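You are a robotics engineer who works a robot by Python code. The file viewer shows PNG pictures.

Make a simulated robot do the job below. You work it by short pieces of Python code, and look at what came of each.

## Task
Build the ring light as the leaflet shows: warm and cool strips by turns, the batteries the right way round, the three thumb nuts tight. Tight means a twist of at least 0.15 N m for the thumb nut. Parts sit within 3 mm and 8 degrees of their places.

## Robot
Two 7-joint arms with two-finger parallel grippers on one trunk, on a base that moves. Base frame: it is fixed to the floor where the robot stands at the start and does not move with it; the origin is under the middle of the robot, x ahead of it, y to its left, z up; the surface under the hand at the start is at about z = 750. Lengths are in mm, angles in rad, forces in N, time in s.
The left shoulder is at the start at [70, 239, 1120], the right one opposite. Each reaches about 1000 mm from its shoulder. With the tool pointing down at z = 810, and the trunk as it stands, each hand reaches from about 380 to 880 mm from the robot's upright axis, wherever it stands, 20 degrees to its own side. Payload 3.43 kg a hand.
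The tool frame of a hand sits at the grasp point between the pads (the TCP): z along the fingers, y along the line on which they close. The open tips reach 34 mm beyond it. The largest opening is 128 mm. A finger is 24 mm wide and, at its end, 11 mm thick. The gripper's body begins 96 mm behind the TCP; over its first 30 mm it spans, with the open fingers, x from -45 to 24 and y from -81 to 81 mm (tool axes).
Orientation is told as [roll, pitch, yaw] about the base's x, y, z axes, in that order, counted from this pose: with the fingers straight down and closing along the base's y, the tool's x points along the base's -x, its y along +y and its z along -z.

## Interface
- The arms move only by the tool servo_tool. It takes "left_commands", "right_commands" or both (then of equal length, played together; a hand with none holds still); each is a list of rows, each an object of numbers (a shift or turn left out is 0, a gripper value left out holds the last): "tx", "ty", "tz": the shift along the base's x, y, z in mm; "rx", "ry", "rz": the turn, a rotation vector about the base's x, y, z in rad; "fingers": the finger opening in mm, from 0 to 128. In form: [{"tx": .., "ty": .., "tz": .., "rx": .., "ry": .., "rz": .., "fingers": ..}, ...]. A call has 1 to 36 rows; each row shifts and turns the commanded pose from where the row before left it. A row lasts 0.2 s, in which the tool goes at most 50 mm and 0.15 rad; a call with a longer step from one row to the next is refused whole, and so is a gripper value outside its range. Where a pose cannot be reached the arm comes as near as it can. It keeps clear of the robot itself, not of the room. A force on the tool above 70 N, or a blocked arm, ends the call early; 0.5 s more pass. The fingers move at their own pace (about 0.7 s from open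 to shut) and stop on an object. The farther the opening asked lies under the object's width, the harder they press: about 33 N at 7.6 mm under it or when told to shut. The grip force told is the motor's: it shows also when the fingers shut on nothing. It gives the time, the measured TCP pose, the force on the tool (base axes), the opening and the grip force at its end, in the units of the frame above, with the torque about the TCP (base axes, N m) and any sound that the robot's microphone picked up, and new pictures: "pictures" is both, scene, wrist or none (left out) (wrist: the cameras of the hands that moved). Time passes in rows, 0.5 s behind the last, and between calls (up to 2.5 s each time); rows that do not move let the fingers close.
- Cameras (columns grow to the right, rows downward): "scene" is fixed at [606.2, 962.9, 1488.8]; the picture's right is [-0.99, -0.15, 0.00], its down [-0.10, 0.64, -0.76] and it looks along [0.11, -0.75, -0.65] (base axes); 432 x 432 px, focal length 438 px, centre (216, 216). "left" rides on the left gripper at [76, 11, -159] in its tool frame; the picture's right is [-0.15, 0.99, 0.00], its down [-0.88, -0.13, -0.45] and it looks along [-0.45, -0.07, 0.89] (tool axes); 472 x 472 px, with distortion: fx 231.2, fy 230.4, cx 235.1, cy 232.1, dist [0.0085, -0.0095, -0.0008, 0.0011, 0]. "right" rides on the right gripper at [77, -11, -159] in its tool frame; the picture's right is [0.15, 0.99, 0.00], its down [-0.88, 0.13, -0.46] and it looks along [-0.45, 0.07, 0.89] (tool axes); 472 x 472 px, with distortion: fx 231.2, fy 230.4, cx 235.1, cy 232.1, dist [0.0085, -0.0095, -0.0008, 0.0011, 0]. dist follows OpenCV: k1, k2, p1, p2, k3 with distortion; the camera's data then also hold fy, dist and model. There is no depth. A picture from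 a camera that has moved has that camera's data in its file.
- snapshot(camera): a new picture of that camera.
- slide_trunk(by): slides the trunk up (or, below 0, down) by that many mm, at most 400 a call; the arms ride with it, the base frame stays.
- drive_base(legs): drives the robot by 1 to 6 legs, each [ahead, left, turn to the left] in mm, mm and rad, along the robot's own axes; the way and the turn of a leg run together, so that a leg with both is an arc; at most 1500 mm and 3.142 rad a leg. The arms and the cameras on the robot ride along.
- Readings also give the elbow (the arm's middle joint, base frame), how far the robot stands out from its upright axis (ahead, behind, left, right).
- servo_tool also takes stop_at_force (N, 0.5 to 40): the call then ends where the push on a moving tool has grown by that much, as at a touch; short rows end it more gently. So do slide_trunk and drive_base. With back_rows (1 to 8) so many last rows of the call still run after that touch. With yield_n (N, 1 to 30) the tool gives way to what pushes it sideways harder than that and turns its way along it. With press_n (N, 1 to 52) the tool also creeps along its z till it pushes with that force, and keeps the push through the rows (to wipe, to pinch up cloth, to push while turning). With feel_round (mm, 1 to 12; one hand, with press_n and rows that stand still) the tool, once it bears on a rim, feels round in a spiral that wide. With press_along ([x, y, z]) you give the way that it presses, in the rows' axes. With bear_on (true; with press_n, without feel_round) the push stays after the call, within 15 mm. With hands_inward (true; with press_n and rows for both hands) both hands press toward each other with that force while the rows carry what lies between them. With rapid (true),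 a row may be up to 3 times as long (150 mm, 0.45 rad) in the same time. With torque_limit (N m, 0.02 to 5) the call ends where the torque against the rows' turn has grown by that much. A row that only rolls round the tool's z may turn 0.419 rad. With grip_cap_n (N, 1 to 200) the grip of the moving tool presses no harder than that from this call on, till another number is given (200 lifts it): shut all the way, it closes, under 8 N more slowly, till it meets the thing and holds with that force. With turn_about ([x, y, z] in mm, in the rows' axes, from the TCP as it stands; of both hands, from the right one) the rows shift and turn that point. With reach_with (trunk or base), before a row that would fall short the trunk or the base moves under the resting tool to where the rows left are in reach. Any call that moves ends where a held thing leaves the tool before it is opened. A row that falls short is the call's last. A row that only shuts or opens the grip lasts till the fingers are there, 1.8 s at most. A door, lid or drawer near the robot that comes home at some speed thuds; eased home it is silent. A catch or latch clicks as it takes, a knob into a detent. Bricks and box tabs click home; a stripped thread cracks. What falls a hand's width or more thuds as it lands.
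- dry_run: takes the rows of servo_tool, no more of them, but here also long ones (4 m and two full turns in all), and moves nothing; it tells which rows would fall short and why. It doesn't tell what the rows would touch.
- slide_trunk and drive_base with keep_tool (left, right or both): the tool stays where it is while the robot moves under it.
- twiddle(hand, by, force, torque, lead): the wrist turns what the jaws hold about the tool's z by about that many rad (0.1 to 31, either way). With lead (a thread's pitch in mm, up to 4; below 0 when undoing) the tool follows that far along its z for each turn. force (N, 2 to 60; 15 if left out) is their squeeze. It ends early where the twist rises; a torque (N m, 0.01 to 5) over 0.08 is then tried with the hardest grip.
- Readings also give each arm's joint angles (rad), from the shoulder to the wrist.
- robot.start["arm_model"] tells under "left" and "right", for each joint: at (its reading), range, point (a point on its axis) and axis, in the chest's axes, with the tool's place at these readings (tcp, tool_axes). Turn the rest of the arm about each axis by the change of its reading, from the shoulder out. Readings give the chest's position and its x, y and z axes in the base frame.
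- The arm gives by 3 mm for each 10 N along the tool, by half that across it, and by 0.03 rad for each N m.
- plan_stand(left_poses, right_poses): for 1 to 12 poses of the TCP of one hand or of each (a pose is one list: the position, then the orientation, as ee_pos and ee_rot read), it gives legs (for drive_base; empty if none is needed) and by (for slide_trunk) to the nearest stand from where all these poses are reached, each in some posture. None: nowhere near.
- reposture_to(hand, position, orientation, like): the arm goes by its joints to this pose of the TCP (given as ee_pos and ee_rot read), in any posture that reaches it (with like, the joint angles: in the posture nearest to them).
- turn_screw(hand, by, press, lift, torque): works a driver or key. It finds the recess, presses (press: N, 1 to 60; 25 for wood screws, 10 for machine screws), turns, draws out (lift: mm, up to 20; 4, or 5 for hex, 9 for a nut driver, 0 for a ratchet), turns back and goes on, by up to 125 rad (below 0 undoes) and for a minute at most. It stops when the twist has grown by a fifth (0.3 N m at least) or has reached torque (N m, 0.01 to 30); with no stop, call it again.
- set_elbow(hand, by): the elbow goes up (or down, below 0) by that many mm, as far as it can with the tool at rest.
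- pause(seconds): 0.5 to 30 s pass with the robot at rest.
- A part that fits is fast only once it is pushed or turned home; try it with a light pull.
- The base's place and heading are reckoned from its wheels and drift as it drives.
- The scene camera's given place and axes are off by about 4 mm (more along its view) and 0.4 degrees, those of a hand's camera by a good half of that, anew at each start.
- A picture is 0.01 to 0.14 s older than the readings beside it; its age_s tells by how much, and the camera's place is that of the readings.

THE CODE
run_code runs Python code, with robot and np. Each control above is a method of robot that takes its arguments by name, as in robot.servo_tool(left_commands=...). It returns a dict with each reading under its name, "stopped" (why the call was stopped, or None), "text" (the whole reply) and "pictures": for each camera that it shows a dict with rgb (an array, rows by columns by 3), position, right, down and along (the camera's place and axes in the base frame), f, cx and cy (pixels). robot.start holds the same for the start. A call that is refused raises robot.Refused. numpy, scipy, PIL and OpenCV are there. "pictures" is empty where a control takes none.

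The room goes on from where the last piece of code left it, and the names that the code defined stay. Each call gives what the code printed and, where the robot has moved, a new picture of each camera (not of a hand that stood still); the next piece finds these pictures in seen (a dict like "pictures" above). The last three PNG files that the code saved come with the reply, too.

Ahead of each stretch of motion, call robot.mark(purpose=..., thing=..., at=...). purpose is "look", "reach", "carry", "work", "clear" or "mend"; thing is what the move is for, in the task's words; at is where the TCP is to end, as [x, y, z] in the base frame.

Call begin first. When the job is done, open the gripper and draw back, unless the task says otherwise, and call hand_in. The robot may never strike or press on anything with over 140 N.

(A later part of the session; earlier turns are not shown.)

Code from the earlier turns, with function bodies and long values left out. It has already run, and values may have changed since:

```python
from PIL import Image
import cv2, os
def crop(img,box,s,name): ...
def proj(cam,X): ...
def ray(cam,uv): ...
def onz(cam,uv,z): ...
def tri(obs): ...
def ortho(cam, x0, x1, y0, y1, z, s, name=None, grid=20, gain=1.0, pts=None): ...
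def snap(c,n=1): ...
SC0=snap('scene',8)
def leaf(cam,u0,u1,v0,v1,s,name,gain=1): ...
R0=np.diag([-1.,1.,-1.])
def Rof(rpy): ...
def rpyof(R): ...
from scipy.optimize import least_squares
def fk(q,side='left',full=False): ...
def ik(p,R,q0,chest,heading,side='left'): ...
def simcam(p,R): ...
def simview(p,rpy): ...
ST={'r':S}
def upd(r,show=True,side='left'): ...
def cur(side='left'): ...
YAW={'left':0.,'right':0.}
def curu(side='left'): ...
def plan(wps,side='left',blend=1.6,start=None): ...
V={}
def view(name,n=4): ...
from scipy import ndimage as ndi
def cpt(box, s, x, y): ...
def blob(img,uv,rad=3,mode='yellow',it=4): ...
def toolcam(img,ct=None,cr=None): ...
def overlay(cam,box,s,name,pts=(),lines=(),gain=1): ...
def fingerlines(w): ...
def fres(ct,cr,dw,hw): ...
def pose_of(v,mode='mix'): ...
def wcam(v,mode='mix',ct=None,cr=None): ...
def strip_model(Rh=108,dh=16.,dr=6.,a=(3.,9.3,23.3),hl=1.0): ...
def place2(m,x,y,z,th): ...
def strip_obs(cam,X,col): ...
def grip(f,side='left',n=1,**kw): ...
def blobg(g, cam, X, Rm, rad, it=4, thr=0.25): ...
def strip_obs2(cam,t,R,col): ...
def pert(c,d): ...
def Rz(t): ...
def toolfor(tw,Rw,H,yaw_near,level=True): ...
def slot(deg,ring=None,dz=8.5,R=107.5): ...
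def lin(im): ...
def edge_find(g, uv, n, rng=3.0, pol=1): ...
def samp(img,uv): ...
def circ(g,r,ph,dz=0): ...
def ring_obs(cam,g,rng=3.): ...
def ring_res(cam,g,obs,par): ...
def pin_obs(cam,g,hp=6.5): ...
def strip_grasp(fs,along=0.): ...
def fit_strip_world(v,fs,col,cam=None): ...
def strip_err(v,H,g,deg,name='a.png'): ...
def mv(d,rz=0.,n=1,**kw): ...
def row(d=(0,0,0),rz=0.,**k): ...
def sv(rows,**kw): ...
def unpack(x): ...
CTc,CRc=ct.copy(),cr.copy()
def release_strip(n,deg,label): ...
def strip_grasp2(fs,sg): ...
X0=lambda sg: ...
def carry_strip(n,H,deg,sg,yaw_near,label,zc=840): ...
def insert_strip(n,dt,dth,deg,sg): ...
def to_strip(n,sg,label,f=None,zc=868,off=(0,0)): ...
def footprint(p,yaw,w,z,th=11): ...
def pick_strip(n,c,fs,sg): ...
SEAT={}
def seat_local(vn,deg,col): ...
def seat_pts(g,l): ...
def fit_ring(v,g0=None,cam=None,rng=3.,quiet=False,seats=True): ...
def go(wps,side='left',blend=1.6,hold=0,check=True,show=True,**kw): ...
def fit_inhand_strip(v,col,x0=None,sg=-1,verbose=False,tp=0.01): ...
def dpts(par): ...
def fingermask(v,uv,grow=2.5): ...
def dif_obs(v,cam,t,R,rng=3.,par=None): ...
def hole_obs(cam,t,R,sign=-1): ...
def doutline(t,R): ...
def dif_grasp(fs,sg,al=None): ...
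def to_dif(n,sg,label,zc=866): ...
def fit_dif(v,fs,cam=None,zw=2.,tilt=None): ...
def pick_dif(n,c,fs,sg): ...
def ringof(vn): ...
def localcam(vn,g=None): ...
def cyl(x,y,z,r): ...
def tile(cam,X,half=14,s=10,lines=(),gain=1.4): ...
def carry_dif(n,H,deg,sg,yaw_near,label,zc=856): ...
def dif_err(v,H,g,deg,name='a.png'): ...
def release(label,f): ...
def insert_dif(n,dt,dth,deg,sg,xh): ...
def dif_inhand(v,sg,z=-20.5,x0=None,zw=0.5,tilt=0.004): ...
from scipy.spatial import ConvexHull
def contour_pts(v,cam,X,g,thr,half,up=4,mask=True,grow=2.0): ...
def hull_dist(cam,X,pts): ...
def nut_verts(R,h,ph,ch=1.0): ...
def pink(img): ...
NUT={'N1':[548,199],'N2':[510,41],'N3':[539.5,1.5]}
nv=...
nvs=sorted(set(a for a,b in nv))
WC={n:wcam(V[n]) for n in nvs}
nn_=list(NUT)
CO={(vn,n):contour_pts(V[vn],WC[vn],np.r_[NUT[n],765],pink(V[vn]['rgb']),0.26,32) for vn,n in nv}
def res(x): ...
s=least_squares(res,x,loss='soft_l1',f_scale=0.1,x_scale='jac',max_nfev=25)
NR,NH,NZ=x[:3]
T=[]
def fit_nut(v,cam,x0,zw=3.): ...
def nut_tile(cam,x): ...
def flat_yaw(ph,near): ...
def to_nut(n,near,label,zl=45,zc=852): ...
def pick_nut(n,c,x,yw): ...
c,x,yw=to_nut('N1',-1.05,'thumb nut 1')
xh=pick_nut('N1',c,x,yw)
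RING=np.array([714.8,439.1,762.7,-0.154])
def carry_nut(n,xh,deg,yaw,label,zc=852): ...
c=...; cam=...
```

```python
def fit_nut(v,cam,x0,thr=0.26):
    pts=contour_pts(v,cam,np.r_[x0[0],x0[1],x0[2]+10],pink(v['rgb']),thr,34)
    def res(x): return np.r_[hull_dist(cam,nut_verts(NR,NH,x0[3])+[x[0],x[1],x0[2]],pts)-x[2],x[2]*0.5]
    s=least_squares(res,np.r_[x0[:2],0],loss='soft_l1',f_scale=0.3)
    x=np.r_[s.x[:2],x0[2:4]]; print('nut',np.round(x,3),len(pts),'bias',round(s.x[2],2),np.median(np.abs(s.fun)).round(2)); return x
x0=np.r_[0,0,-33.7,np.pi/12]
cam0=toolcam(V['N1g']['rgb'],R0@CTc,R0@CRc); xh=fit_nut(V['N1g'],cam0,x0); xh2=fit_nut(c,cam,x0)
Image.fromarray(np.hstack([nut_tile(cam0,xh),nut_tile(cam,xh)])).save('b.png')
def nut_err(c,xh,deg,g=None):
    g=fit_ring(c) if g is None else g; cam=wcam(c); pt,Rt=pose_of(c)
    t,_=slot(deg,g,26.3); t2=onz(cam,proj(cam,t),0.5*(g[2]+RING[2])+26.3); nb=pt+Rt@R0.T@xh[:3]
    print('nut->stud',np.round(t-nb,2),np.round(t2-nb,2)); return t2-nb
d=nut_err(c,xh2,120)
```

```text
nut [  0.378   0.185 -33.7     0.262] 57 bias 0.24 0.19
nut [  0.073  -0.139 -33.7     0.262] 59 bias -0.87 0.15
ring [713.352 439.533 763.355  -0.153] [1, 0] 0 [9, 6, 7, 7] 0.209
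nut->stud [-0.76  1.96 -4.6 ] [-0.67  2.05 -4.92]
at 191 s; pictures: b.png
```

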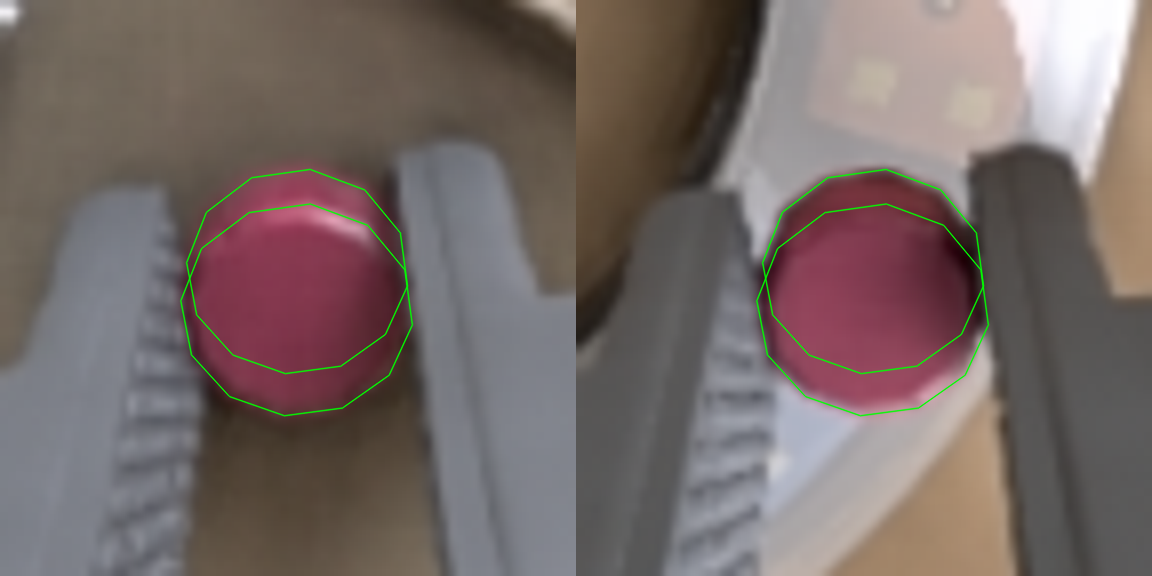

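```python
xh=np.r_[0.25,0.0,-33.7,np.pi/12]; d=nut_err(c,xh,120)
r=sv([row([d[0]*0.6,d[1]*0.6,-1.0]),row([d[0]*0.4,d[1]*0.4,-1.5])]+[row([0,0,-1.0])]*11,stop_at_force=4)
c=view('N1i',6); d=nut_err(c,xh,120)
cam=toolcam(c['rgb'],R0@CTc,R0@CRc); Image.fromarray(nut_tile(cam,xh)).save('b.png')
```

```text
ring [713.352 439.533 763.355  -0.153] [1, 0] 0 [9, 6, 7, 7] 0.209
nut->stud [-0.77  1.74 -4.6 ] [-0.67  1.83 -4.92]
t 194.1 stop stopped in row 13 (left hand): the force on the tool changed by as much as was asked; the commanded pose now lies on the row's line, as far along as the tool got pos [676.3, 539.6, 816.9] rot [0.001, -0.006, 0.898] F [0.3, 0.0, -0.1] M [-0.06, -0.03, -0.06] w 23.4 gf 12.2
   q [1.281, 1.353, -1.398, 1.513, 1.506, -1.454, 1.227] chest [50.2, 5.6, 1124.8] base [47.1, 7.1, -0.172]
    left joints allow a turn about the tool's z of : [4.189, -1.745]
    stopped in row 13 (left hand) : the force on the tool changed by as much as was asked; the commanded pose now lies on the row's line, as far along as the tool got
ring [714.424 439.987 764.263  -0.152] [0, 0] 0 [6, 3, 2, 3, 6] 0.164
nut->stud [-0.65  0.16  6.62] [-0.4   0.39  5.84]
at 194 s; pictures: scene, left, b.png
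```

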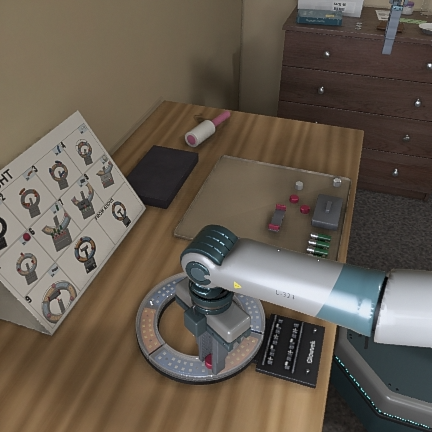

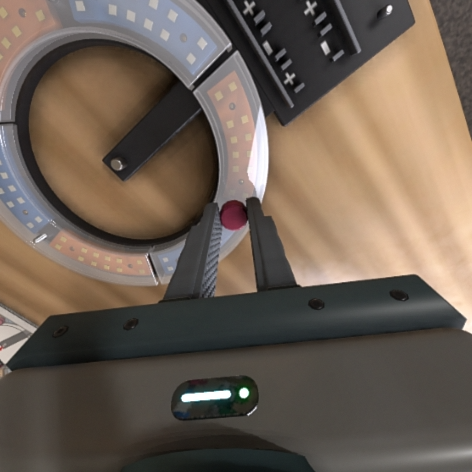

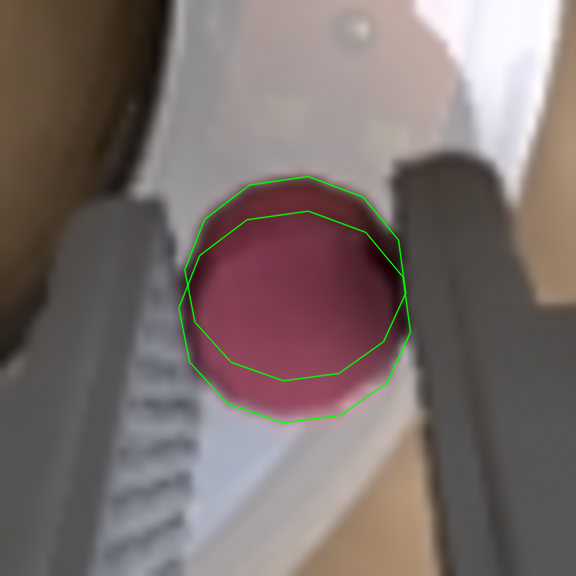

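```python
p0,a0=curu()
robot.mark(purpose='work',thing='thumb nut 1',at=[float(p0[0]),float(p0[1]),812])
rows=[row(),row(rz=-0.2)]+[row(rz=-0.39)]*9+[row(rz=-0.2)]
r=upd(robot.servo_tool(left_commands=rows,press_n=4,torque_limit=0.2)); YAW['left']=r['left_joint angles'][6]-0.33
print(r['text'][-600:])
c=view('N1t',4); cam=toolcam(c['rgb'],R0@CTc,R0@CRc); Image.fromarray(nut_tile(cam,xh)).save('b.png'); print(pose_of(c)[0],pose_of(V['N1i'])[0])
```

```text
t 197.8 stop None pos [676.2, 540.4, 816.8] rot [0.001, -0.004, -3.006] F [0.5, 2.5, 2.4] M [-0.06, 0.0, -0.01] w 23.4 gf 12.7
   q [1.178, 1.344, -1.267, 1.499, 1.492, -1.485, -2.69] chest [49.9, 5.8, 1124.8] base [47.0, 7.1, -0.172]
    left joints allow a turn about the tool's z of : [0.175, -5.585]
308.2, -416.4, 1078.1]
right_ee_rot: [-0.002, 0.003, -0.171]
right_force: [0.2, -1.0, 0.4]
right_moment: [0.02, -0.02, -0.01]
right_grip_width: 128.1
right_grasp_force: 0.1
right_joint angles: [2.033, 1.342, -1.37, 2.409, -0.993, 1.908, -1.965]
right_elbow: [115.2, -665.7, 1187.1]
left joints allow a turn about the tool's z of: [0.175, -5.585]
trunk travel left (down, up): [-605.0, 335.0]
robot x, y, heading: [47.0, 7.1, -0.172]
stands out: [627.0, 299.0, 719.0, 722.0]
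chest position: [49.9, 5.8, 1124.8]
chest axes: [[0.9853, -0.1706, -0.0023], [0.1706, 0.9853, -0.0006], [0.0024, 0.0001, 1.0]]
[675.94977606 538.99074673 816.7185598 ] [675.80656017 539.59955764 817.63671349]
at 198 s; pictures: scene, left, b.png
```

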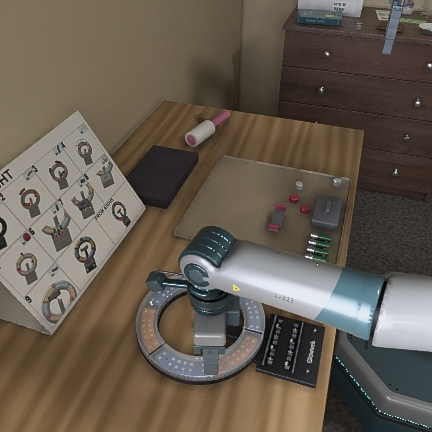

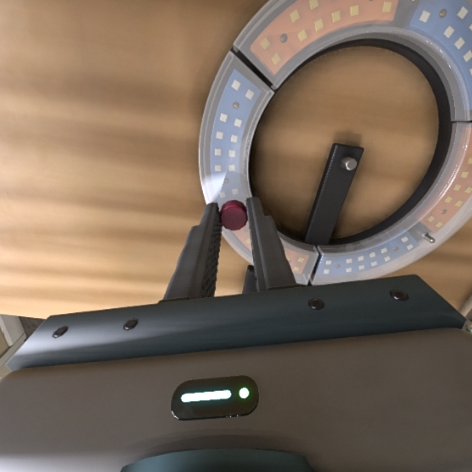

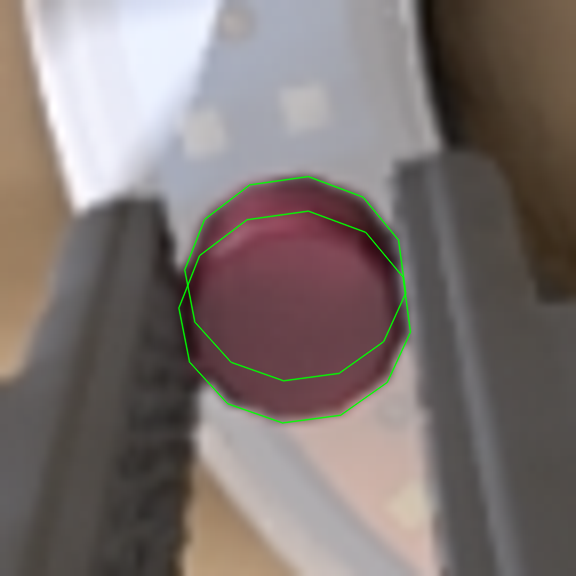

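```python
rows=[row(fingers=33.),row([0,0,1.2],rz=0.3)]+[row([0,0,0.3],rz=(np.pi-0.5)/7)]*7+[row(rz=0.2)]
r=upd(robot.servo_tool(left_commands=rows,grip_cap_n=200)); YAW['left']=r['left_joint angles'][6]-0.33
c=view('N1u',4); cam=toolcam(c['rgb'],R0@CTc,R0@CRc); xx=fit_nut(c,cam,np.r_[0,0,-36.3,np.pi/12]); Image.fromarray(nut_tile(cam,xx)).save('a.png')
r=upd(robot.twiddle(hand='left',by=12.6,force=15,torque=0.22,lead=0.8)); YAW['left']=r['left_joint angles'][6]-0.33
print(r['text'][-500:])
c=view('N1v',4); cam=toolcam(c['rgb'],R0@CTc,R0@CRc); xx=fit_nut(c,cam,np.r_[0,0,-36.3,np.pi/12]); Image.fromarray(nut_tile(cam,xx)).save('b.png'); print(pose_of(V['N1u'])[0],pose_of(c)[0])
```

```text
t 200.6 stop None pos [675.8, 539.8, 817.5] rot [0.002, -0.005, 0.132] F [0.4, 0.6, 0.3] M [0.0, 0.02, 0.0] w 32.8 gf 0.0
   q [1.157, 1.347, -1.239, 1.513, 1.478, -1.489, 0.456] chest [50.2, 5.7, 1124.5] base [47.1, 7.1, -0.172]
    left joints allow a turn about the tool's z of : [3.316, -2.443]
nut [  0.3     0.075 -36.3     0.262] 108 bias -0.69 0.17
t 247.7 stop None pos [675.1, 539.9, 816.6] rot [0.01, 0.002, 0.094] F [0.8, 0.5, 0.0] M [0.03, -0.02, 0.02] w 37.4 gf 0.0
   q [0.7, 1.244, -0.59, 1.506, 1.304, -1.689, 0.382] chest [50.2, 5.6, 1124.5] base [47.1, 7.1, -0.172]
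    left_mean force : [0.38, 0.07, 0.03]
    right_mean force : [0.06, 0.09, -0.12]
    fingers rolled : 12.601
    strokes : 6
ce: [0.06, 0.09, -0.12]
right_moment: [-0.02, -0.01, 0.03]
right_grip_width: 128.1
right_grasp_force: 0.0
right_joint angles: [2.033, 1.342, -1.37, 2.409, -0.991, 1.908, -1.965]
right_elbow: [115.2, -665.7, 1187.1]
trunk travel left (down, up): [-605.0, 335.0]
robot x, y, heading: [47.1, 7.1, -0.172]
stands out: [577.0, 299.0, 718.0, 722.0]
chest position: [50.2, 5.6, 1124.5]
chest axes: [[0.9853, -0.1706, -0.0025], [0.1706, 0.9853, -0.0005], [0.0026, 0.0, 1.0]]
fingers rolled: 12.601
strokes: 6
nut [ -0.031  -0.319 -36.3     0.262] 108 bias -0.6 0.15
[675.64318273 539.67708416 817.98849649] [675.3299932  540.2588881  816.21989326]
at 248 s; pictures: scene, left, a.png, b.png
```

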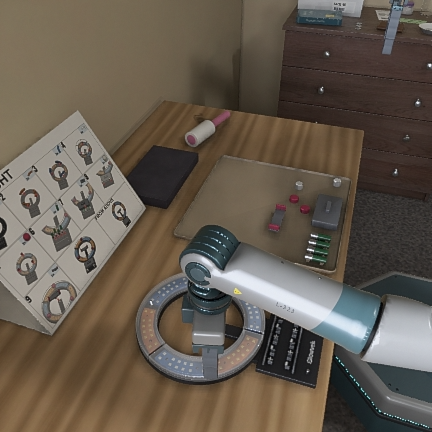

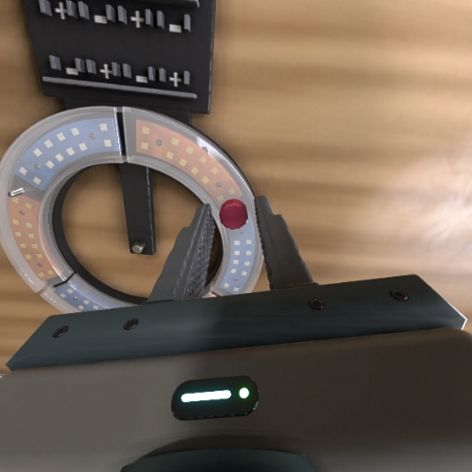

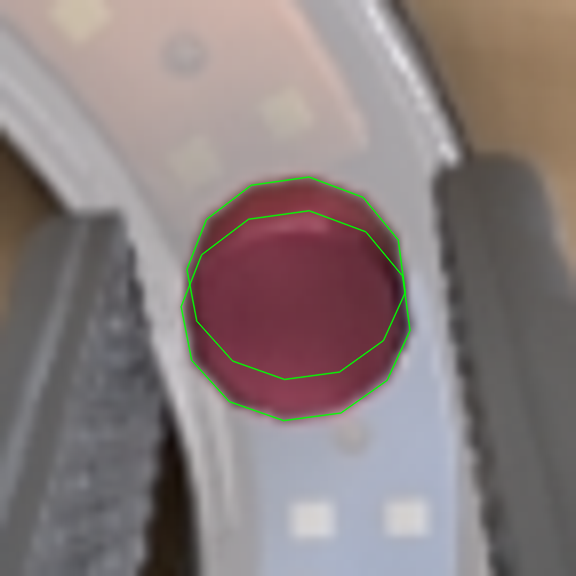

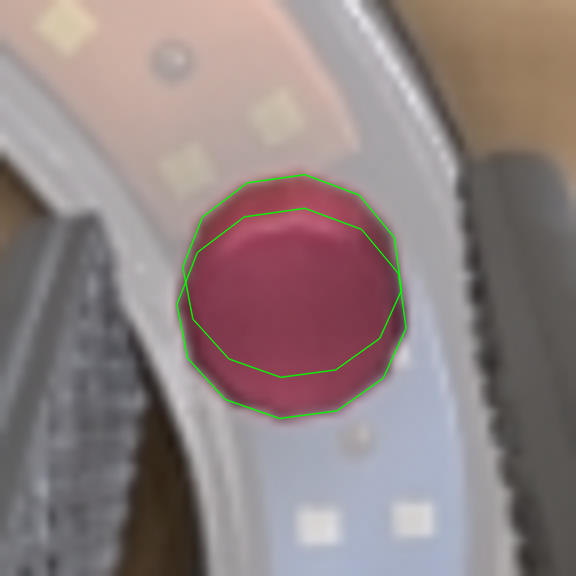

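```python
def nut_height(vn,deg):
    c=V[vn]; g=fit_ring(c,quiet=True); cam=wcam(c); t,_=slot(deg,g,20)
    pts=contour_pts(c,cam,t+[0,0,8],pink(c['rgb']),0.26,34)
    s=least_squares(lambda x:np.r_[hull_dist(cam,nut_verts(NR,NH,0)+t+[x[2],x[3],x[0]],pts)-x[1],x[1]*0.5,x[2:]*20],[0,0,0,0],loss='linear')
    print(vn,'ring',np.round(g,3),'nut bottom above ring',round(20+s.x[0],2),np.round(s.x[1:],2)); return 20+s.x[0]
for vn in ['N1i','N1t','N1u','N1v']: nut_height(vn,120)
print(ST['r']['left_elbow'])
crop(snap('scene',4)['rgb'],(170,330,260,400),10,'a.png')
```

```text
N1i ring [714.424 439.987 764.263  -0.152] nut bottom above ring 19.68 [-0.88  0.02 -0.02]
N1t ring [714.388 438.784 763.12   -0.154] nut bottom above ring 19.11 [-1.07 -0.   -0.  ]
N1u ring [714.329 439.713 764.084  -0.154] nut bottom above ring 18.96 [-0.83 -0.   -0.02]
N1v ring [713.719 440.044 763.459  -0.156] nut bottom above ring 16.84 [-0.64 -0.   -0.03]
[344.1, 605.4, 1023.0]
at 248 s; pictures: a.png
```

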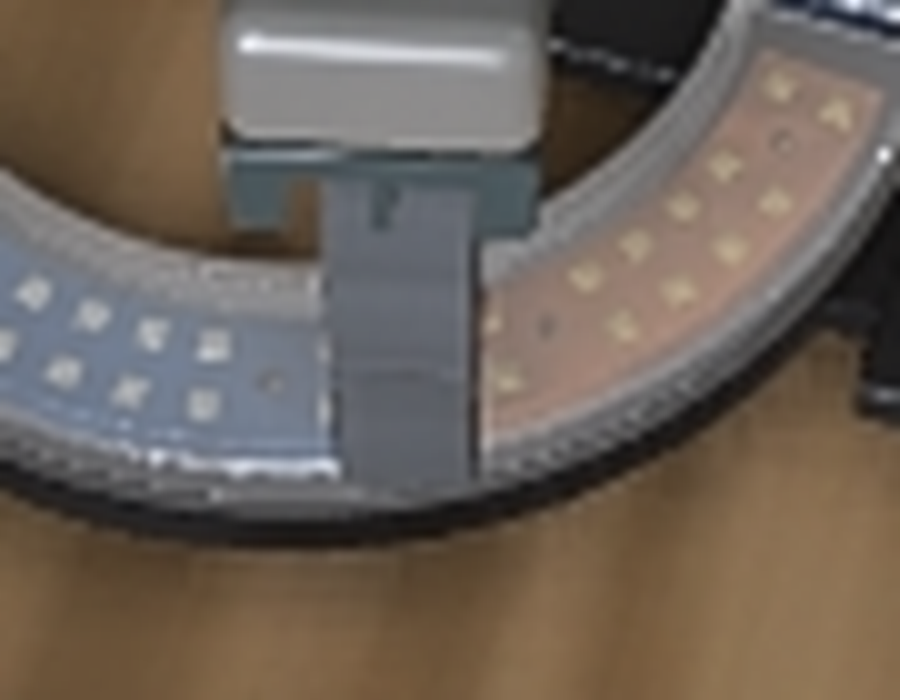

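```python
def q7(): return ST['r']['left_joint angles'][6]
def syncyaw(off=None):
    p,a=cur(); 
    YAW['left']=q7()-(0.5 if off is None else off)
def rolls(total,dz=0.,vmax=0.4):
    n=int(np.ceil((abs(total)-vmax)/vmax)); w=np.r_[0.5,np.ones(n),0.5]; w/=w.sum()
    return [row([0,0,dz*x],rz=total*x) for x in w]
def stroke(lead=0.8,lift=0.,cap=9,qhi=2.7,qlo=-2.65,tl=0.13):
    back=np.pi/6*np.floor((qhi-q7())/(np.pi/6))
    rows=([row(fingers=33.)] if ST['r']['left_grip_width']<30 else [])
    if back>0.3: rows+=rolls(back,lift)
    if rows: rows[0]['fingers']=33.
    rows+=[row(),row(fingers=0.),row()]
    r=upd(robot.servo_tool(left_commands=rows,grip_cap_n=cap),False); w=r['left_grip_width']
    tot=q7()-qlo
    r=upd(robot.servo_tool(left_commands=rolls(-tot,-lead*tot/(2*np.pi)),torque_limit=tl),False); syncyaw()
    print('t',r['time'],'w',w,r['left_grip_width'],'q',r['left_joint angles'],'pos',r['left_ee_pos'],'F',r['left_force'],'M',r['left_moment'],r['stopped'])
    return r
r=stroke(); c=view('N1s1',4); nut_height('N1s1',120)
if not r['stopped']:
    r=stroke(); c=view('N1s2',4); nut_height('N1s2',120)
print(r['left_elbow'])
```

```text
t 254.2 w 24.5 24.5 q [0.77, 1.278, -0.712, 1.497, 1.363, -1.628, -2.611] pos [675.4, 540.4, 816.1] F [-0.5, 0.4, 0.6] M [0.09, 0.04, 0.04] None
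N1s1 ring [714.409 439.081 762.855  -0.152] nut bottom above ring 12.26 [-2.38  0.01 -0.11]
t 262.3 w 24.3 23.7 q [0.735, 1.267, -0.656, 1.508, 1.342, -1.649, -1.147] pos [676.0, 539.4, 815.6] F [-0.5, -0.5, -0.5] M [0.01, -0.03, -0.06] stopped in row 12 (left hand): the torque grew by the amount asked; the commanded pose is now the measured one
N1s2 ring [717.459 439.677 761.163  -0.136] nut bottom above ring 15.41 [-0.28 -0.02  0.  ]
[339.5, 606.0, 1031.5]
at 262 s; pictures: scene, left
```

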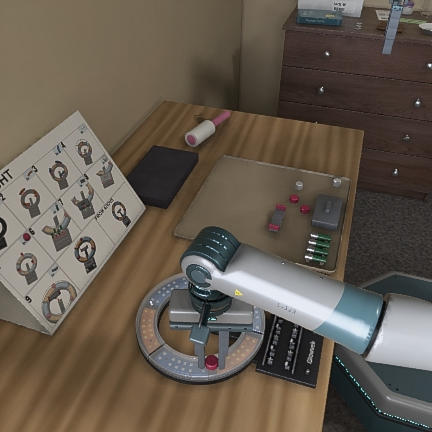

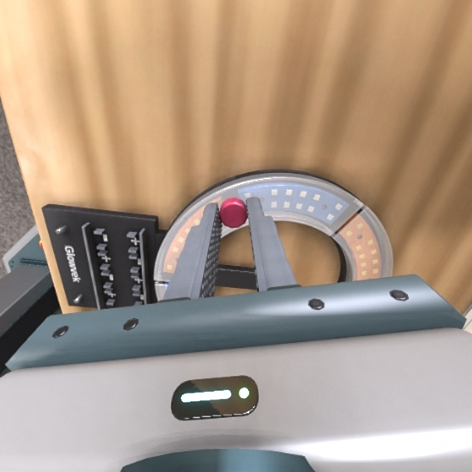

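```python
def scene_shift(a,b,box):
    A=cv2.cvtColor(np.asarray(a['rgb'],np.float32)[box[1]:box[3],box[0]:box[2]],cv2.COLOR_RGB2GRAY); B=cv2.cvtColor(np.asarray(b['rgb'],np.float32)[box[1]:box[3],box[0]:box[2]],cv2.COLOR_RGB2GRAY)
    W=np.eye(2,3,dtype=np.float32); cc,W=cv2.findTransformECC(A,B,W,cv2.MOTION_TRANSLATION); return np.round(W[:,2],2),round(cc,3)
SCn=snap('scene',4); print('box shift px',scene_shift(SC0,SCn,(262,345,328,392)))
r=upd(robot.servo_tool(left_commands=[row(fingers=33.)],grip_cap_n=200),False)
r=upd(robot.twiddle(hand='left',by=2.0,force=20,torque=0.22,lead=0.8)); syncyaw(); print(r['text'][-400:])
SCn=snap('scene',4); print('box shift px',scene_shift(SC0,SCn,(262,345,328,392)))
c=view('N1f',6); nut_height('N1f',120); crop(SCn['rgb'],(170,330,260,400),10,'a.png')
```

```text
box shift px (array([-0.17,  0.33], dtype=float32), 0.962)
t 277.0 stop the twist at the wrist rose to the torque asked for pos [675.3, 541.3, 814.3] rot [-0.002, -0.005, -1.372] F [0.1, -0.1, 0.8] M [-0.02, -0.03, 0.01] w 37.1 gf 0.1
   q [0.719, 1.258, -0.625, 1.497, 1.333, -1.667, -1.089] chest [49.8, 6.0, 1124.3] base [47.1, 7.1, -0.172]
    left_mean force : [-0.17, -0.1, -0.14]
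    right_mean force : [0.01, -0.03, 0.01]
    fingers rolled : 0.785
    strokes : 2
1, 1.909, -1.963]
right_elbow: [115.2, -664.5, 1186.8]
trunk travel left (down, up): [-604.0, 336.0]
robot x, y, heading: [47.1, 7.1, -0.172]
stands out: [598.0, 299.0, 733.0, 722.0]
chest position: [49.8, 6.0, 1124.3]
chest axes: [[0.9853, -0.1706, -0.0026], [0.1706, 0.9853, -0.0005], [0.0026, 0.0, 1.0]]
fingers rolled: 0.785
strokes: 2
stopped: the twist at the wrist rose to the torque asked for
box shift px (array([-0.13,  0.33], dtype=float32), 0.961)
N1f ring [715.347 439.105 761.775  -0.151] nut bottom above ring 15.74 [-0.35 -0.09 -0.  ]
at 277 s; pictures: scene, left, a.png
```

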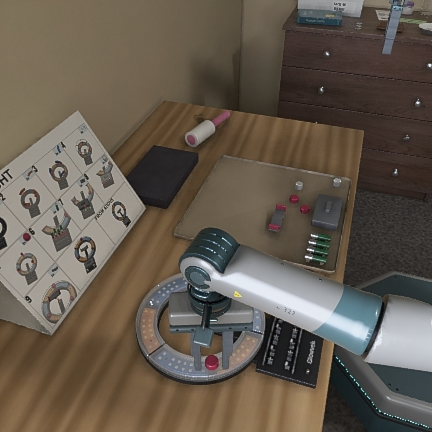

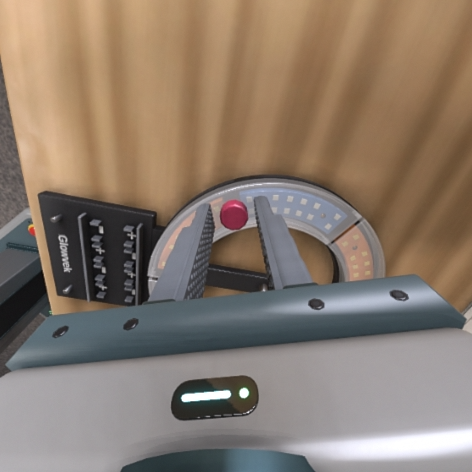

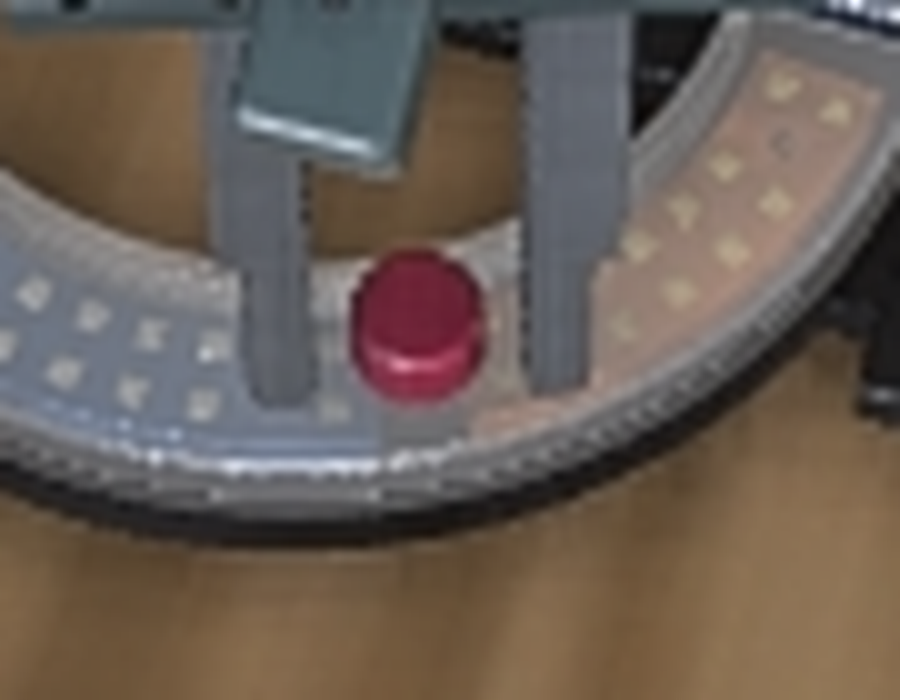

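```python
YAW['left']=-1.37
def nutpath(n,near,zl=32,zc=852):
    a=NUT[n]; yw=flat_yaw(a[2],near); p0,a0=curu(); g=a[:2]; d=np.r_[g,0]-p0; d[2]=0; d/=np.linalg.norm(d)
    return [dict(p=p0+[0,0,zl],v=25),dict(p=np.r_[(p0+15*d)[:2],max(zc,p0[2]+zl)]),dict(p=np.r_[g-10*d[:2],zc-5],a=[0,0,yw],f=35.),dict(p=np.r_[g,zc-18],v=30),dict(p=np.r_[g,814],v=20)]
rows,pts=plan(nutpath('N3',0.),blend=1.8); print(len(rows),robot.dry_run(left_commands=rows)['text'])
```

```text
17 every row is in reach
at 277 s; pictures: scene
```

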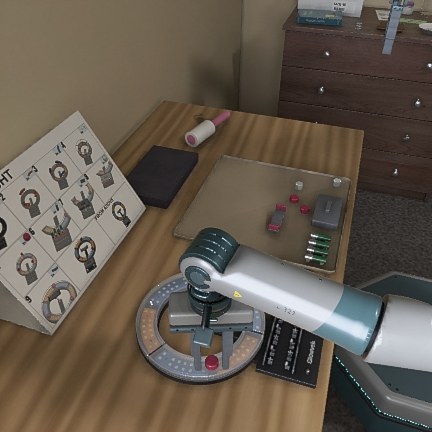

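```python
def fit_nut_w(c,a):
    x=fit_nut(c,wcam(c),np.r_[a[:2],NZ,a[2]]); return x
def to_nut(n,near,label):
    wps=nutpath(n,near); g=NUT[n][:2]
    robot.mark(purpose='reach',thing=label,at=[float(g[0]),float(g[1]),790])
    r=go(wps,blend=1.8,hold=1); print(r['left_elbow'])
    c=view(n+'h',6); x=fit_nut_w(c,NUT[n]); yw=wps[2]['a'][2]
    overlay(wcam(c),(140,100,340,290),5,'a.png',lines=footprint(x,yw,35,756)); return c,x,yw
c,x,yw=to_nut('N3',0.,'thumb nut 2')
```

```text
t 281.6 stop None pos [539.9, 0.1, 818.3] rot [0.001, 0.001, 0.077] F [-0.3, 0.2, -0.7] M [-0.03, 0.03, 0.0] w 35.2 gf 0.0
   q [1.295, 0.492, -1.438, 2.089, 1.356, -1.691, 1.819] chest [49.0, 4.4, 1124.1] base [47.1, 7.1, -0.172]
    left joints allow a turn about the tool's z of : [4.887, -1.222]
   rows 18 err [ 0.65 -0.06  4.3 ] [ 0.001   0.001  -0.0081]
[560.7, 334.9, 1023.5]
nut [539.598   1.165 755.451   0.347] 100 bias -0.28 0.24
at 282 s; pictures: scene, left, a.png
```

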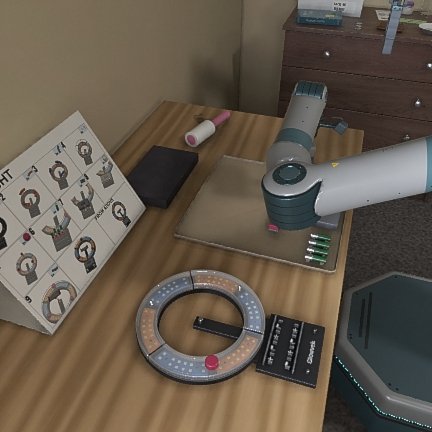

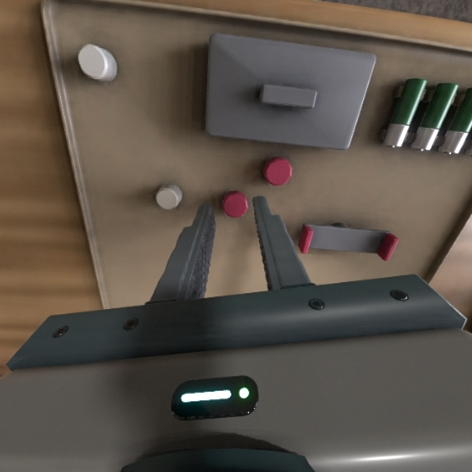

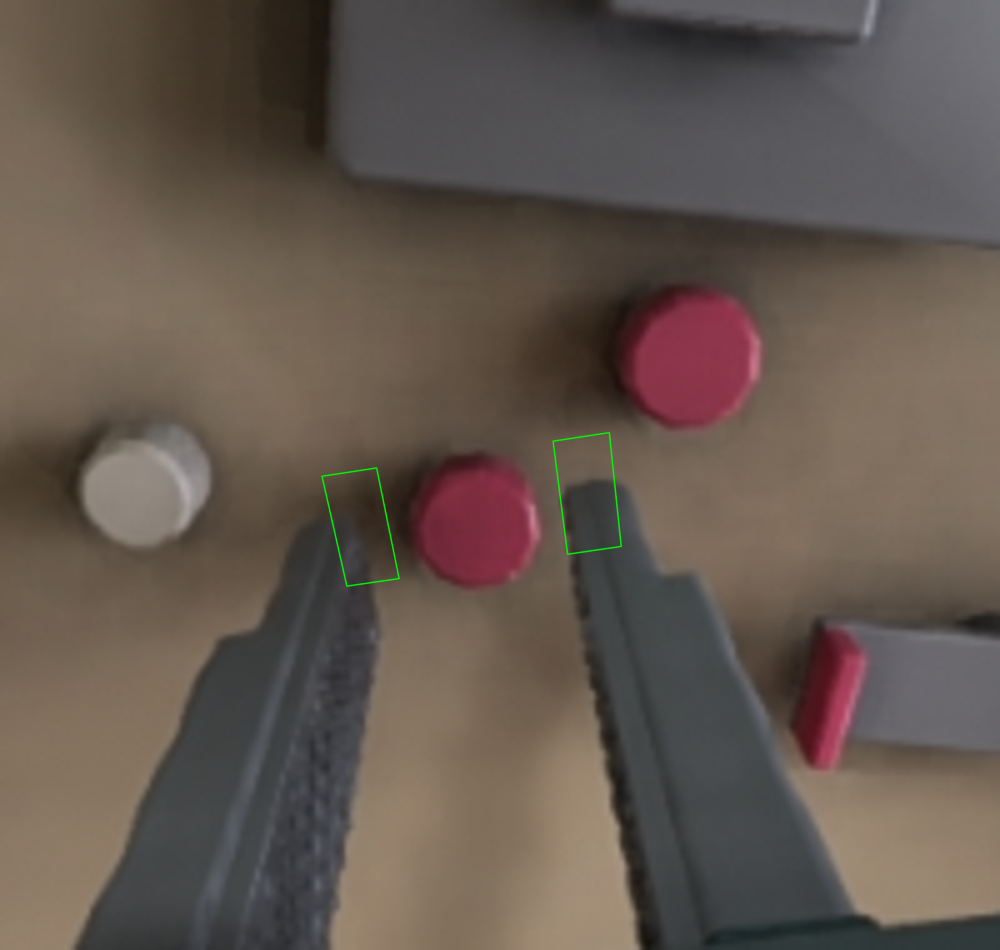

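```python
def pick_nut(n,c,x,yw):
    pt,Rt=pose_of(c); yw=flat_yaw(x[3],yw); dy=(yw-rpyof(Rt)[2]+np.pi)%(2*np.pi)-np.pi
    d=np.r_[x[:2],791.3]-pt; print('descend',np.round(d,2),round(dy,4)); assert np.linalg.norm(d[:2])<6 and -34<d[2]<-12
    r=sv([row([d[0]*0.6,d[1]*0.6,d[2]*0.2],dy*0.6),row([d[0]*0.4,d[1]*0.4,d[2]*0.3],dy*0.4),row([0,0,d[2]*0.27]),row([0,0,d[2]*0.16]),row([0,0,d[2]*0.07]),row(),row(fingers=0.),row(),row()],grip_cap_n=12)
    c=view(n+'g',4); cam=toolcam(c['rgb'],R0@CTc,R0@CRc); xh=fit_nut(c,cam,np.r_[0,0,NZ-pose_of(c)[0][2],np.pi/12])
    return xh
def hover_nut(n,c,xh,deg):
    cam=toolcam(c['rgb'],R0@CTc,R0@CRc); xh2=fit_nut(c,cam,xh); g=fit_ring(c)
    Image.fromarray(np.hstack([nut_tile(toolcam(V[n+'g']['rgb'],R0@CTc,R0@CRc),xh),nut_tile(cam,xh)])).save('b.png')
    xm=(xh+xh2)/2; d=nut_err(c,xm,deg,g); t,_=slot(deg,g,26.3)
    overlay(wcam(c),(20,20,420,300),3,'a.png',pts=[p for d_,(col,l) in SEAT.items() for p in seat_pts(g,l)],lines=[cyl(t[0],t[1],t[2],2)],gain=1.2)
    return xm,d
xh=pick_nut('N3',c,x,yw)
if 22.5<ST['r']['left_grip_width']<25.5:
    c=carry_nut('N3',xh,0,1.4,'thumb nut 2')
    if c is not None: xm,d=hover_nut('N3',c,xh,0)
```

```text
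descend [  0.69   0.73 -26.72] 0.0065
t 284.4 stop None pos [540.1, -0.6, 789.6] rot [0.003, 0.001, 0.09] F [0.6, 2.0, 1.8] M [0.07, 0.0, -0.03] w 24.5 gf 9.6
   q [1.267, 0.496, -1.477, 2.066, 1.311, -1.651, 1.808] chest [50.0, 3.6, 1122.6] base [47.1, 7.1, -0.172]
    left_mean force : [-0.03, 0.37, 0.48]
    right_mean force : [0.06, -0.21, -0.05]
    left joints allow a turn about the tool's z of : [4.887, -1.222]
nut [ -1.084   0.113 -34.505   0.262] 60 bias -0.45 0.11
[821.32346128 423.6589294  823.50517243]
t 289.0 stop None pos [820.5, 426.6, 829.8] rot [0.001, -0.006, 1.401] F [0.6, -0.2, -0.1] M [-0.01, 0.02, 0.01] w 24.5 gf 9.9
   q [1.347, 0.918, -1.302, 1.08, 1.403, -1.585, 1.716] chest [50.1, 6.6, 1121.9] base [47.1, 7.1, -0.172]
    left joints allow a turn about the tool's z of : [4.712, -1.222]
   rows 20 err [-0.82  2.94  0.79] [ 0.001 -0.006  0.001]
nut [ -1.27    0.013 -34.505   0.262] 66 bias -1.02 0.11
ring [713.801 440.235 764.119  -0.151] [0, 0] 0 [8, 2, 12, 2, 12, 5] 0.21
nut->stud [ 0.45 -1.12 -4.29] [ 0.54 -0.86 -5.  ]
at 289 s; pictures: scene, left, b.png, a.png
```

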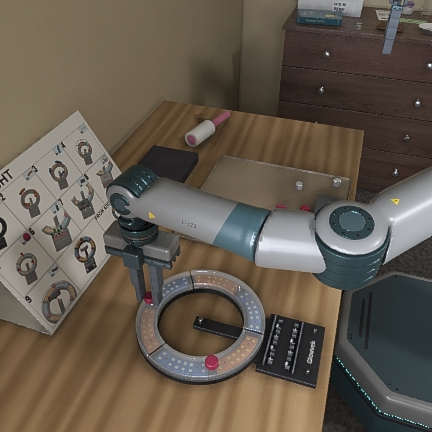

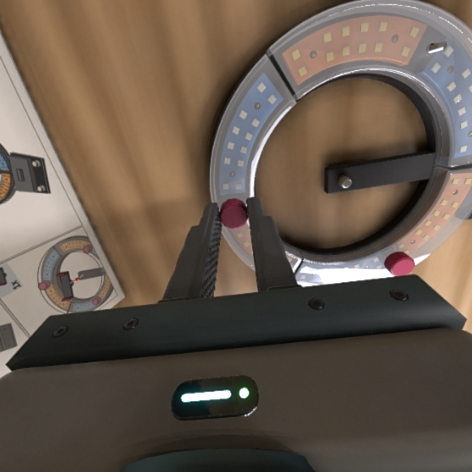

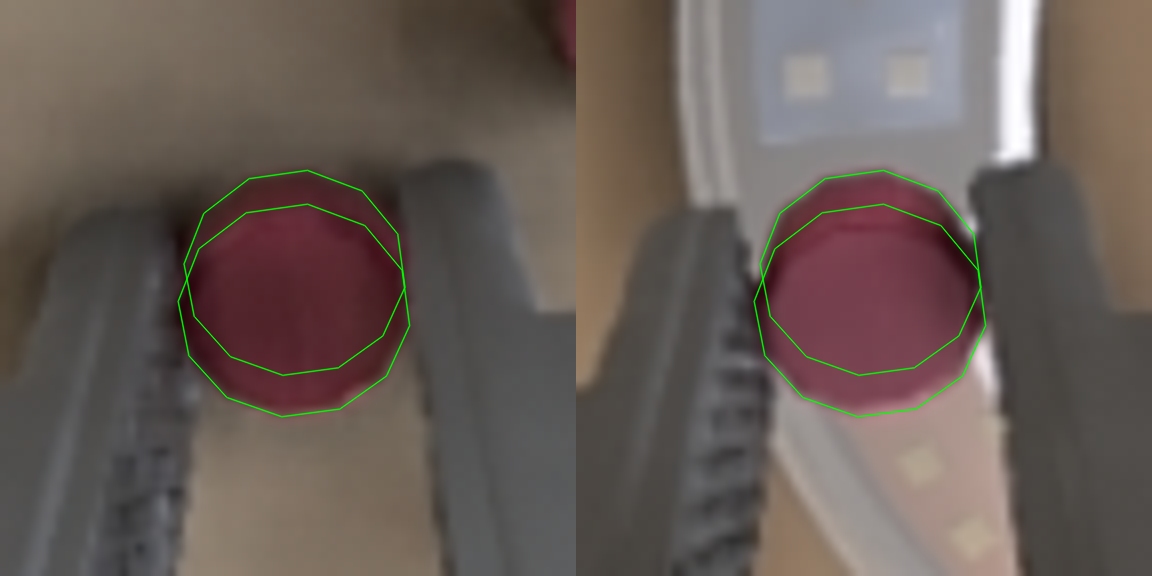

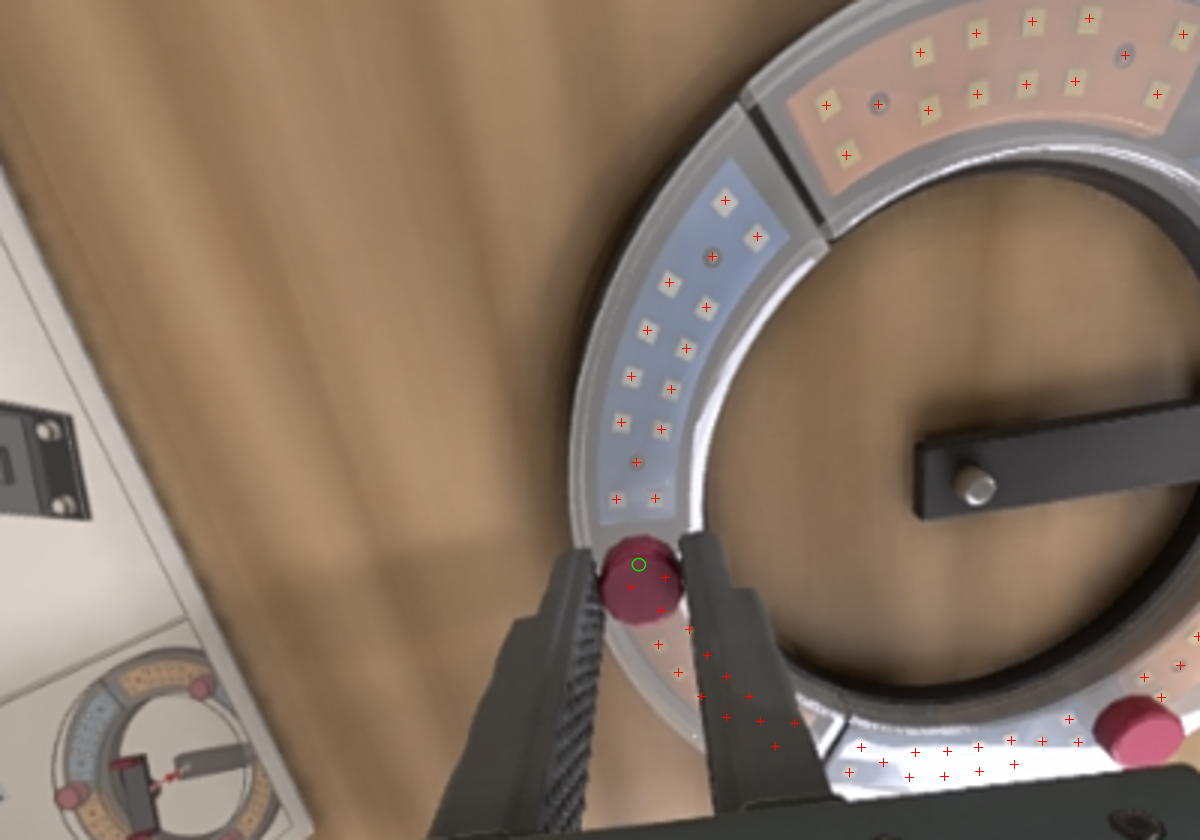

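```python
def set_nut(n,d,xm,deg):
    dz=-d[2]+8.0; k=int(np.ceil((dz-2.5)/1.2))
    r=sv([row([d[0]*0.6,d[1]*0.6,-1.0]),row([d[0]*0.4,d[1]*0.4,-1.5])]+[row([0,0,-(dz-2.5)/k])]*k,stop_at_force=4)
    c=view(n+'i',6); d=nut_err(c,xm,deg); return c,d
def start_nut(n,c,xm,label,deg):
    p0,a0=curu(); robot.mark(purpose='work',thing=label,at=[float(p0[0]),float(p0[1]),float(p0[2]-4)])
    off=pose_of(c)[1]@R0.T@np.r_[xm[:2],0]; tot=q7()+2.65
    r=upd(robot.servo_tool(left_commands=[row()]+rolls(-tot,vmax=0.38),press_n=4,torque_limit=0.2,turn_about=[float(x) for x in off])); syncyaw()
    c=view(n+'t',4); nut_height(n+'i',deg); nut_height(n+'t',deg)
    cam=toolcam(c['rgb'],R0@CTc,R0@CRc); Image.fromarray(nut_tile(cam,xm)).save('b.png')
c,d=set_nut('N3',d,xm,0)
if d[2]>4.2: start_nut('N3',c,xm,'thumb nut 2',0)
```

```text
t 291.7 stop stopped in row 11 (left hand): the force on the tool changed by as much as was asked; the commanded pose now lies on the row's line, as far along as the tool got pos [820.8, 423.8, 817.7] rot [0.003, -0.006, 1.4] F [-0.2, 0.7, 0.5] M [-0.03, 0.03, 0.03] w 24.5 gf 9.1
   q [1.33, 0.913, -1.3, 1.079, 1.4, -1.569, 1.717] chest [50.1, 6.6, 1121.9] base [47.1, 7.1, -0.172]
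    left joints allow a turn about the tool's z of : [4.712, -1.222]
    stopped in row 11 (left hand) : the force on the tool changed by as much as was asked; the commanded pose now lies on the row's line, as far along as the tool got
ring [714.967 439.972 763.867  -0.152] [0, 0] 0 [7, 2, 12, 12] 0.183
nut->stud [0.87 0.82 6.93] [0.95 1.06 6.34]
t 295.7 stop None pos [820.2, 423.1, 816.9] rot [-0.005, 0.0, -2.966] F [-1.2, 0.8, 2.3] M [0.01, -0.02, 0.03] w 24.4 gf 9.6
   q [1.323, 0.913, -1.29, 1.08, 1.395, -1.573, -2.646] chest [49.8, 6.6, 1121.9] base [47.1, 7.1, -0.172]
    left joints allow a turn about the tool's z of : [0.349, -5.76]
N3i ring [714.967 439.972 763.867  -0.152] nut bottom above ring 17.09 [-0.86 -0.02  0.01]
N3t ring [715.275 439.445 762.801  -0.152] nut bottom above ring 20.2 [-0.86 -0.   -0.04]
at 296 s; pictures: scene, left, b.png
```

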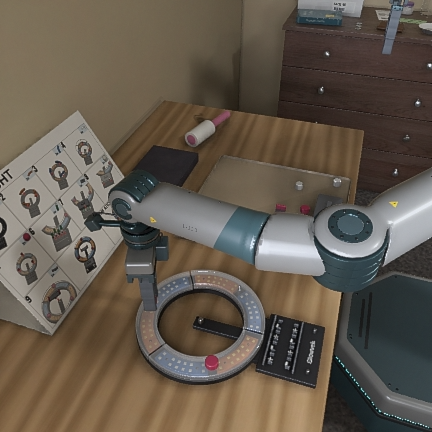

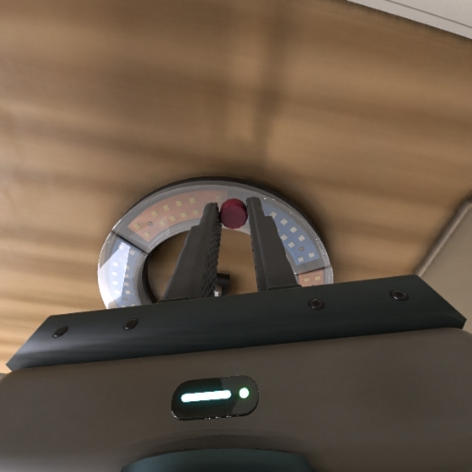

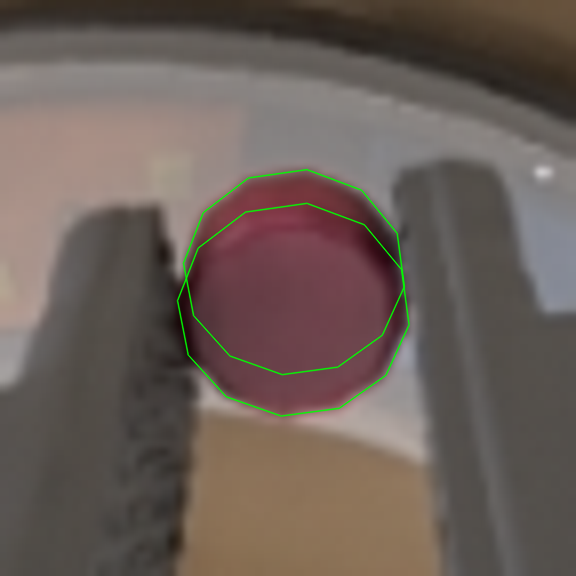

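```python
def stroke(lead=0.9,shift=(0,0,0),cap=9,qhi=2.7,qlo=-2.65,tl=0.13):
    back=np.pi/6*np.floor((qhi-q7())/(np.pi/6))
    rows=[row(fingers=33.)]; rr=rolls(back)
    for x in rr:
        f=x['rz']/back; x['tx'],x['ty'],x['tz']=[float(s*f) for s in shift]
    rows+=rr+[row(),row(fingers=0.),row()]
    r=upd(robot.servo_tool(left_commands=rows,grip_cap_n=cap),False); w=r['left_grip_width']
    tot=q7()-qlo
    r=upd(robot.servo_tool(left_commands=rolls(-tot,-lead*tot/(2*np.pi)),torque_limit=tl),False); syncyaw()
    print('t',r['time'],'w',w,r['left_grip_width'],'q',r['left_joint angles'],'pos',r['left_ee_pos'],'F',r['left_force'],'M',r['left_moment'],r['stopped'])
    return r
def rundown(n,xm,deg):
    off=pose_of(V[n+'t'])[1]@R0.T@np.r_[xm[:2],0]; lift=max(0.8,36.8+xm[2])
    for k in range(6):
        r=stroke(shift=off+[0,0,lift] if k==0 else (0,0,0))
        if r['stopped']: break
    c=view(n+'s',4); nut_height(n+'s',deg); print(pose_of(c)[0],k)
rundown('N3',xm,0)
SCn=snap('scene',4); print('box shift px',scene_shift(SC0,SCn,(262,345,328,392)))
```

```text
t 304.4 w 24.2 24.3 q [1.323, 0.909, -1.285, 1.075, 1.389, -1.576, -2.618] pos [821.2, 424.3, 816.2] F [-0.2, 2.7, 0.2] M [0.0, -0.03, 0.02] None
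t 313.4 w 24.0 24.0 q [1.318, 0.909, -1.269, 1.075, 1.384, -1.583, -2.615] pos [821.8, 422.9, 816.2] F [2.1, 2.3, 3.1] M [0.05, -0.02, 0.03] None
t 322.6 w 24.5 24.5 q [1.293, 0.902, -1.23, 1.073, 1.358, -1.593, -2.616] pos [822.0, 423.9, 814.0] F [-1.0, 2.2, 0.3] M [0.04, 0.05, 0.03] None
t 331.4 w 24.4 24.9 q [1.297, 0.902, -1.232, 1.072, 1.361, -1.6, -2.363] pos [820.3, 423.3, 813.9] F [-0.8, 0.6, 0.2] M [-0.08, 0.04, -0.11] stopped in row 15 (left hand): the torque grew by the amount asked; the commanded pose is now the measured one
N3s ring [713.577 440.606 762.018  -0.149] nut bottom above ring 17.9 [-0.62  0.02 -0.06]
[820.30663853 423.06141313 814.36801382] 3
box shift px (array([-0.11,  0.3 ], dtype=float32), 0.98)
at 331 s; pictures: scene, left
```

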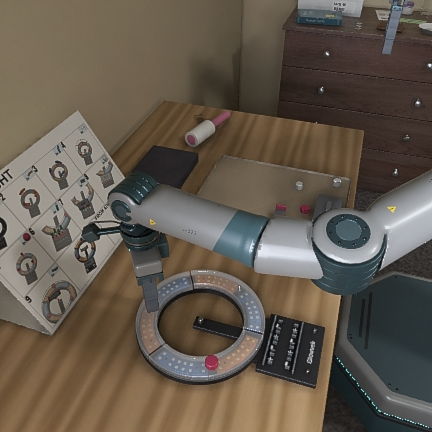

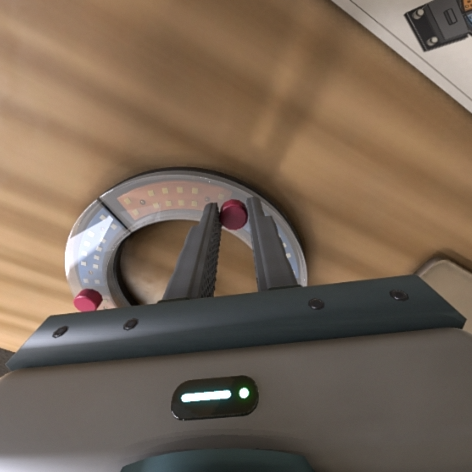

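```python
def tighten(n,deg):
    back=np.pi/6*max(0,np.round((-0.3-q7())/(np.pi/6)))
    r=upd(robot.servo_tool(left_commands=[row(fingers=33.)]+(rolls(back) if back>0.4 else []),grip_cap_n=200),False)
    r=upd(robot.twiddle(hand='left',by=2.0,force=20,torque=0.22,lead=0.8)); syncyaw()
    SCn=snap('scene',4); print('box shift px',scene_shift(SC0,SCn,(262,345,328,392)))
    c=view(n+'f',6); nut_height(n+'f',deg); return r
r=tighten('N3',0)
```

```text
t 346.9 stop the twist at the wrist rose to the torque asked for pos [820.3, 422.2, 812.5] rot [-0.009, 0.003, -0.705] F [-0.4, -0.5, 0.0] M [-0.02, 0.02, -0.01] w 37.9 gf 0.0
   q [1.22, 0.881, -1.072, 1.065, 1.276, -1.655, -0.419] chest [50.7, 5.1, 1119.7] base [47.0, 7.1, -0.172]
    left_mean force : [0.13, 0.24, 0.18]
    right_mean force : [0.2, 0.0, -0.17]
    fingers rolled : 0.628
    strokes : 2
box shift px (array([-0.02,  0.29], dtype=float32), 0.978)
N3f ring [714.036 439.797 762.996  -0.151] nut bottom above ring 16.44 [-0.51 -0.08 -0.07]
at 347 s; pictures: scene, left
```

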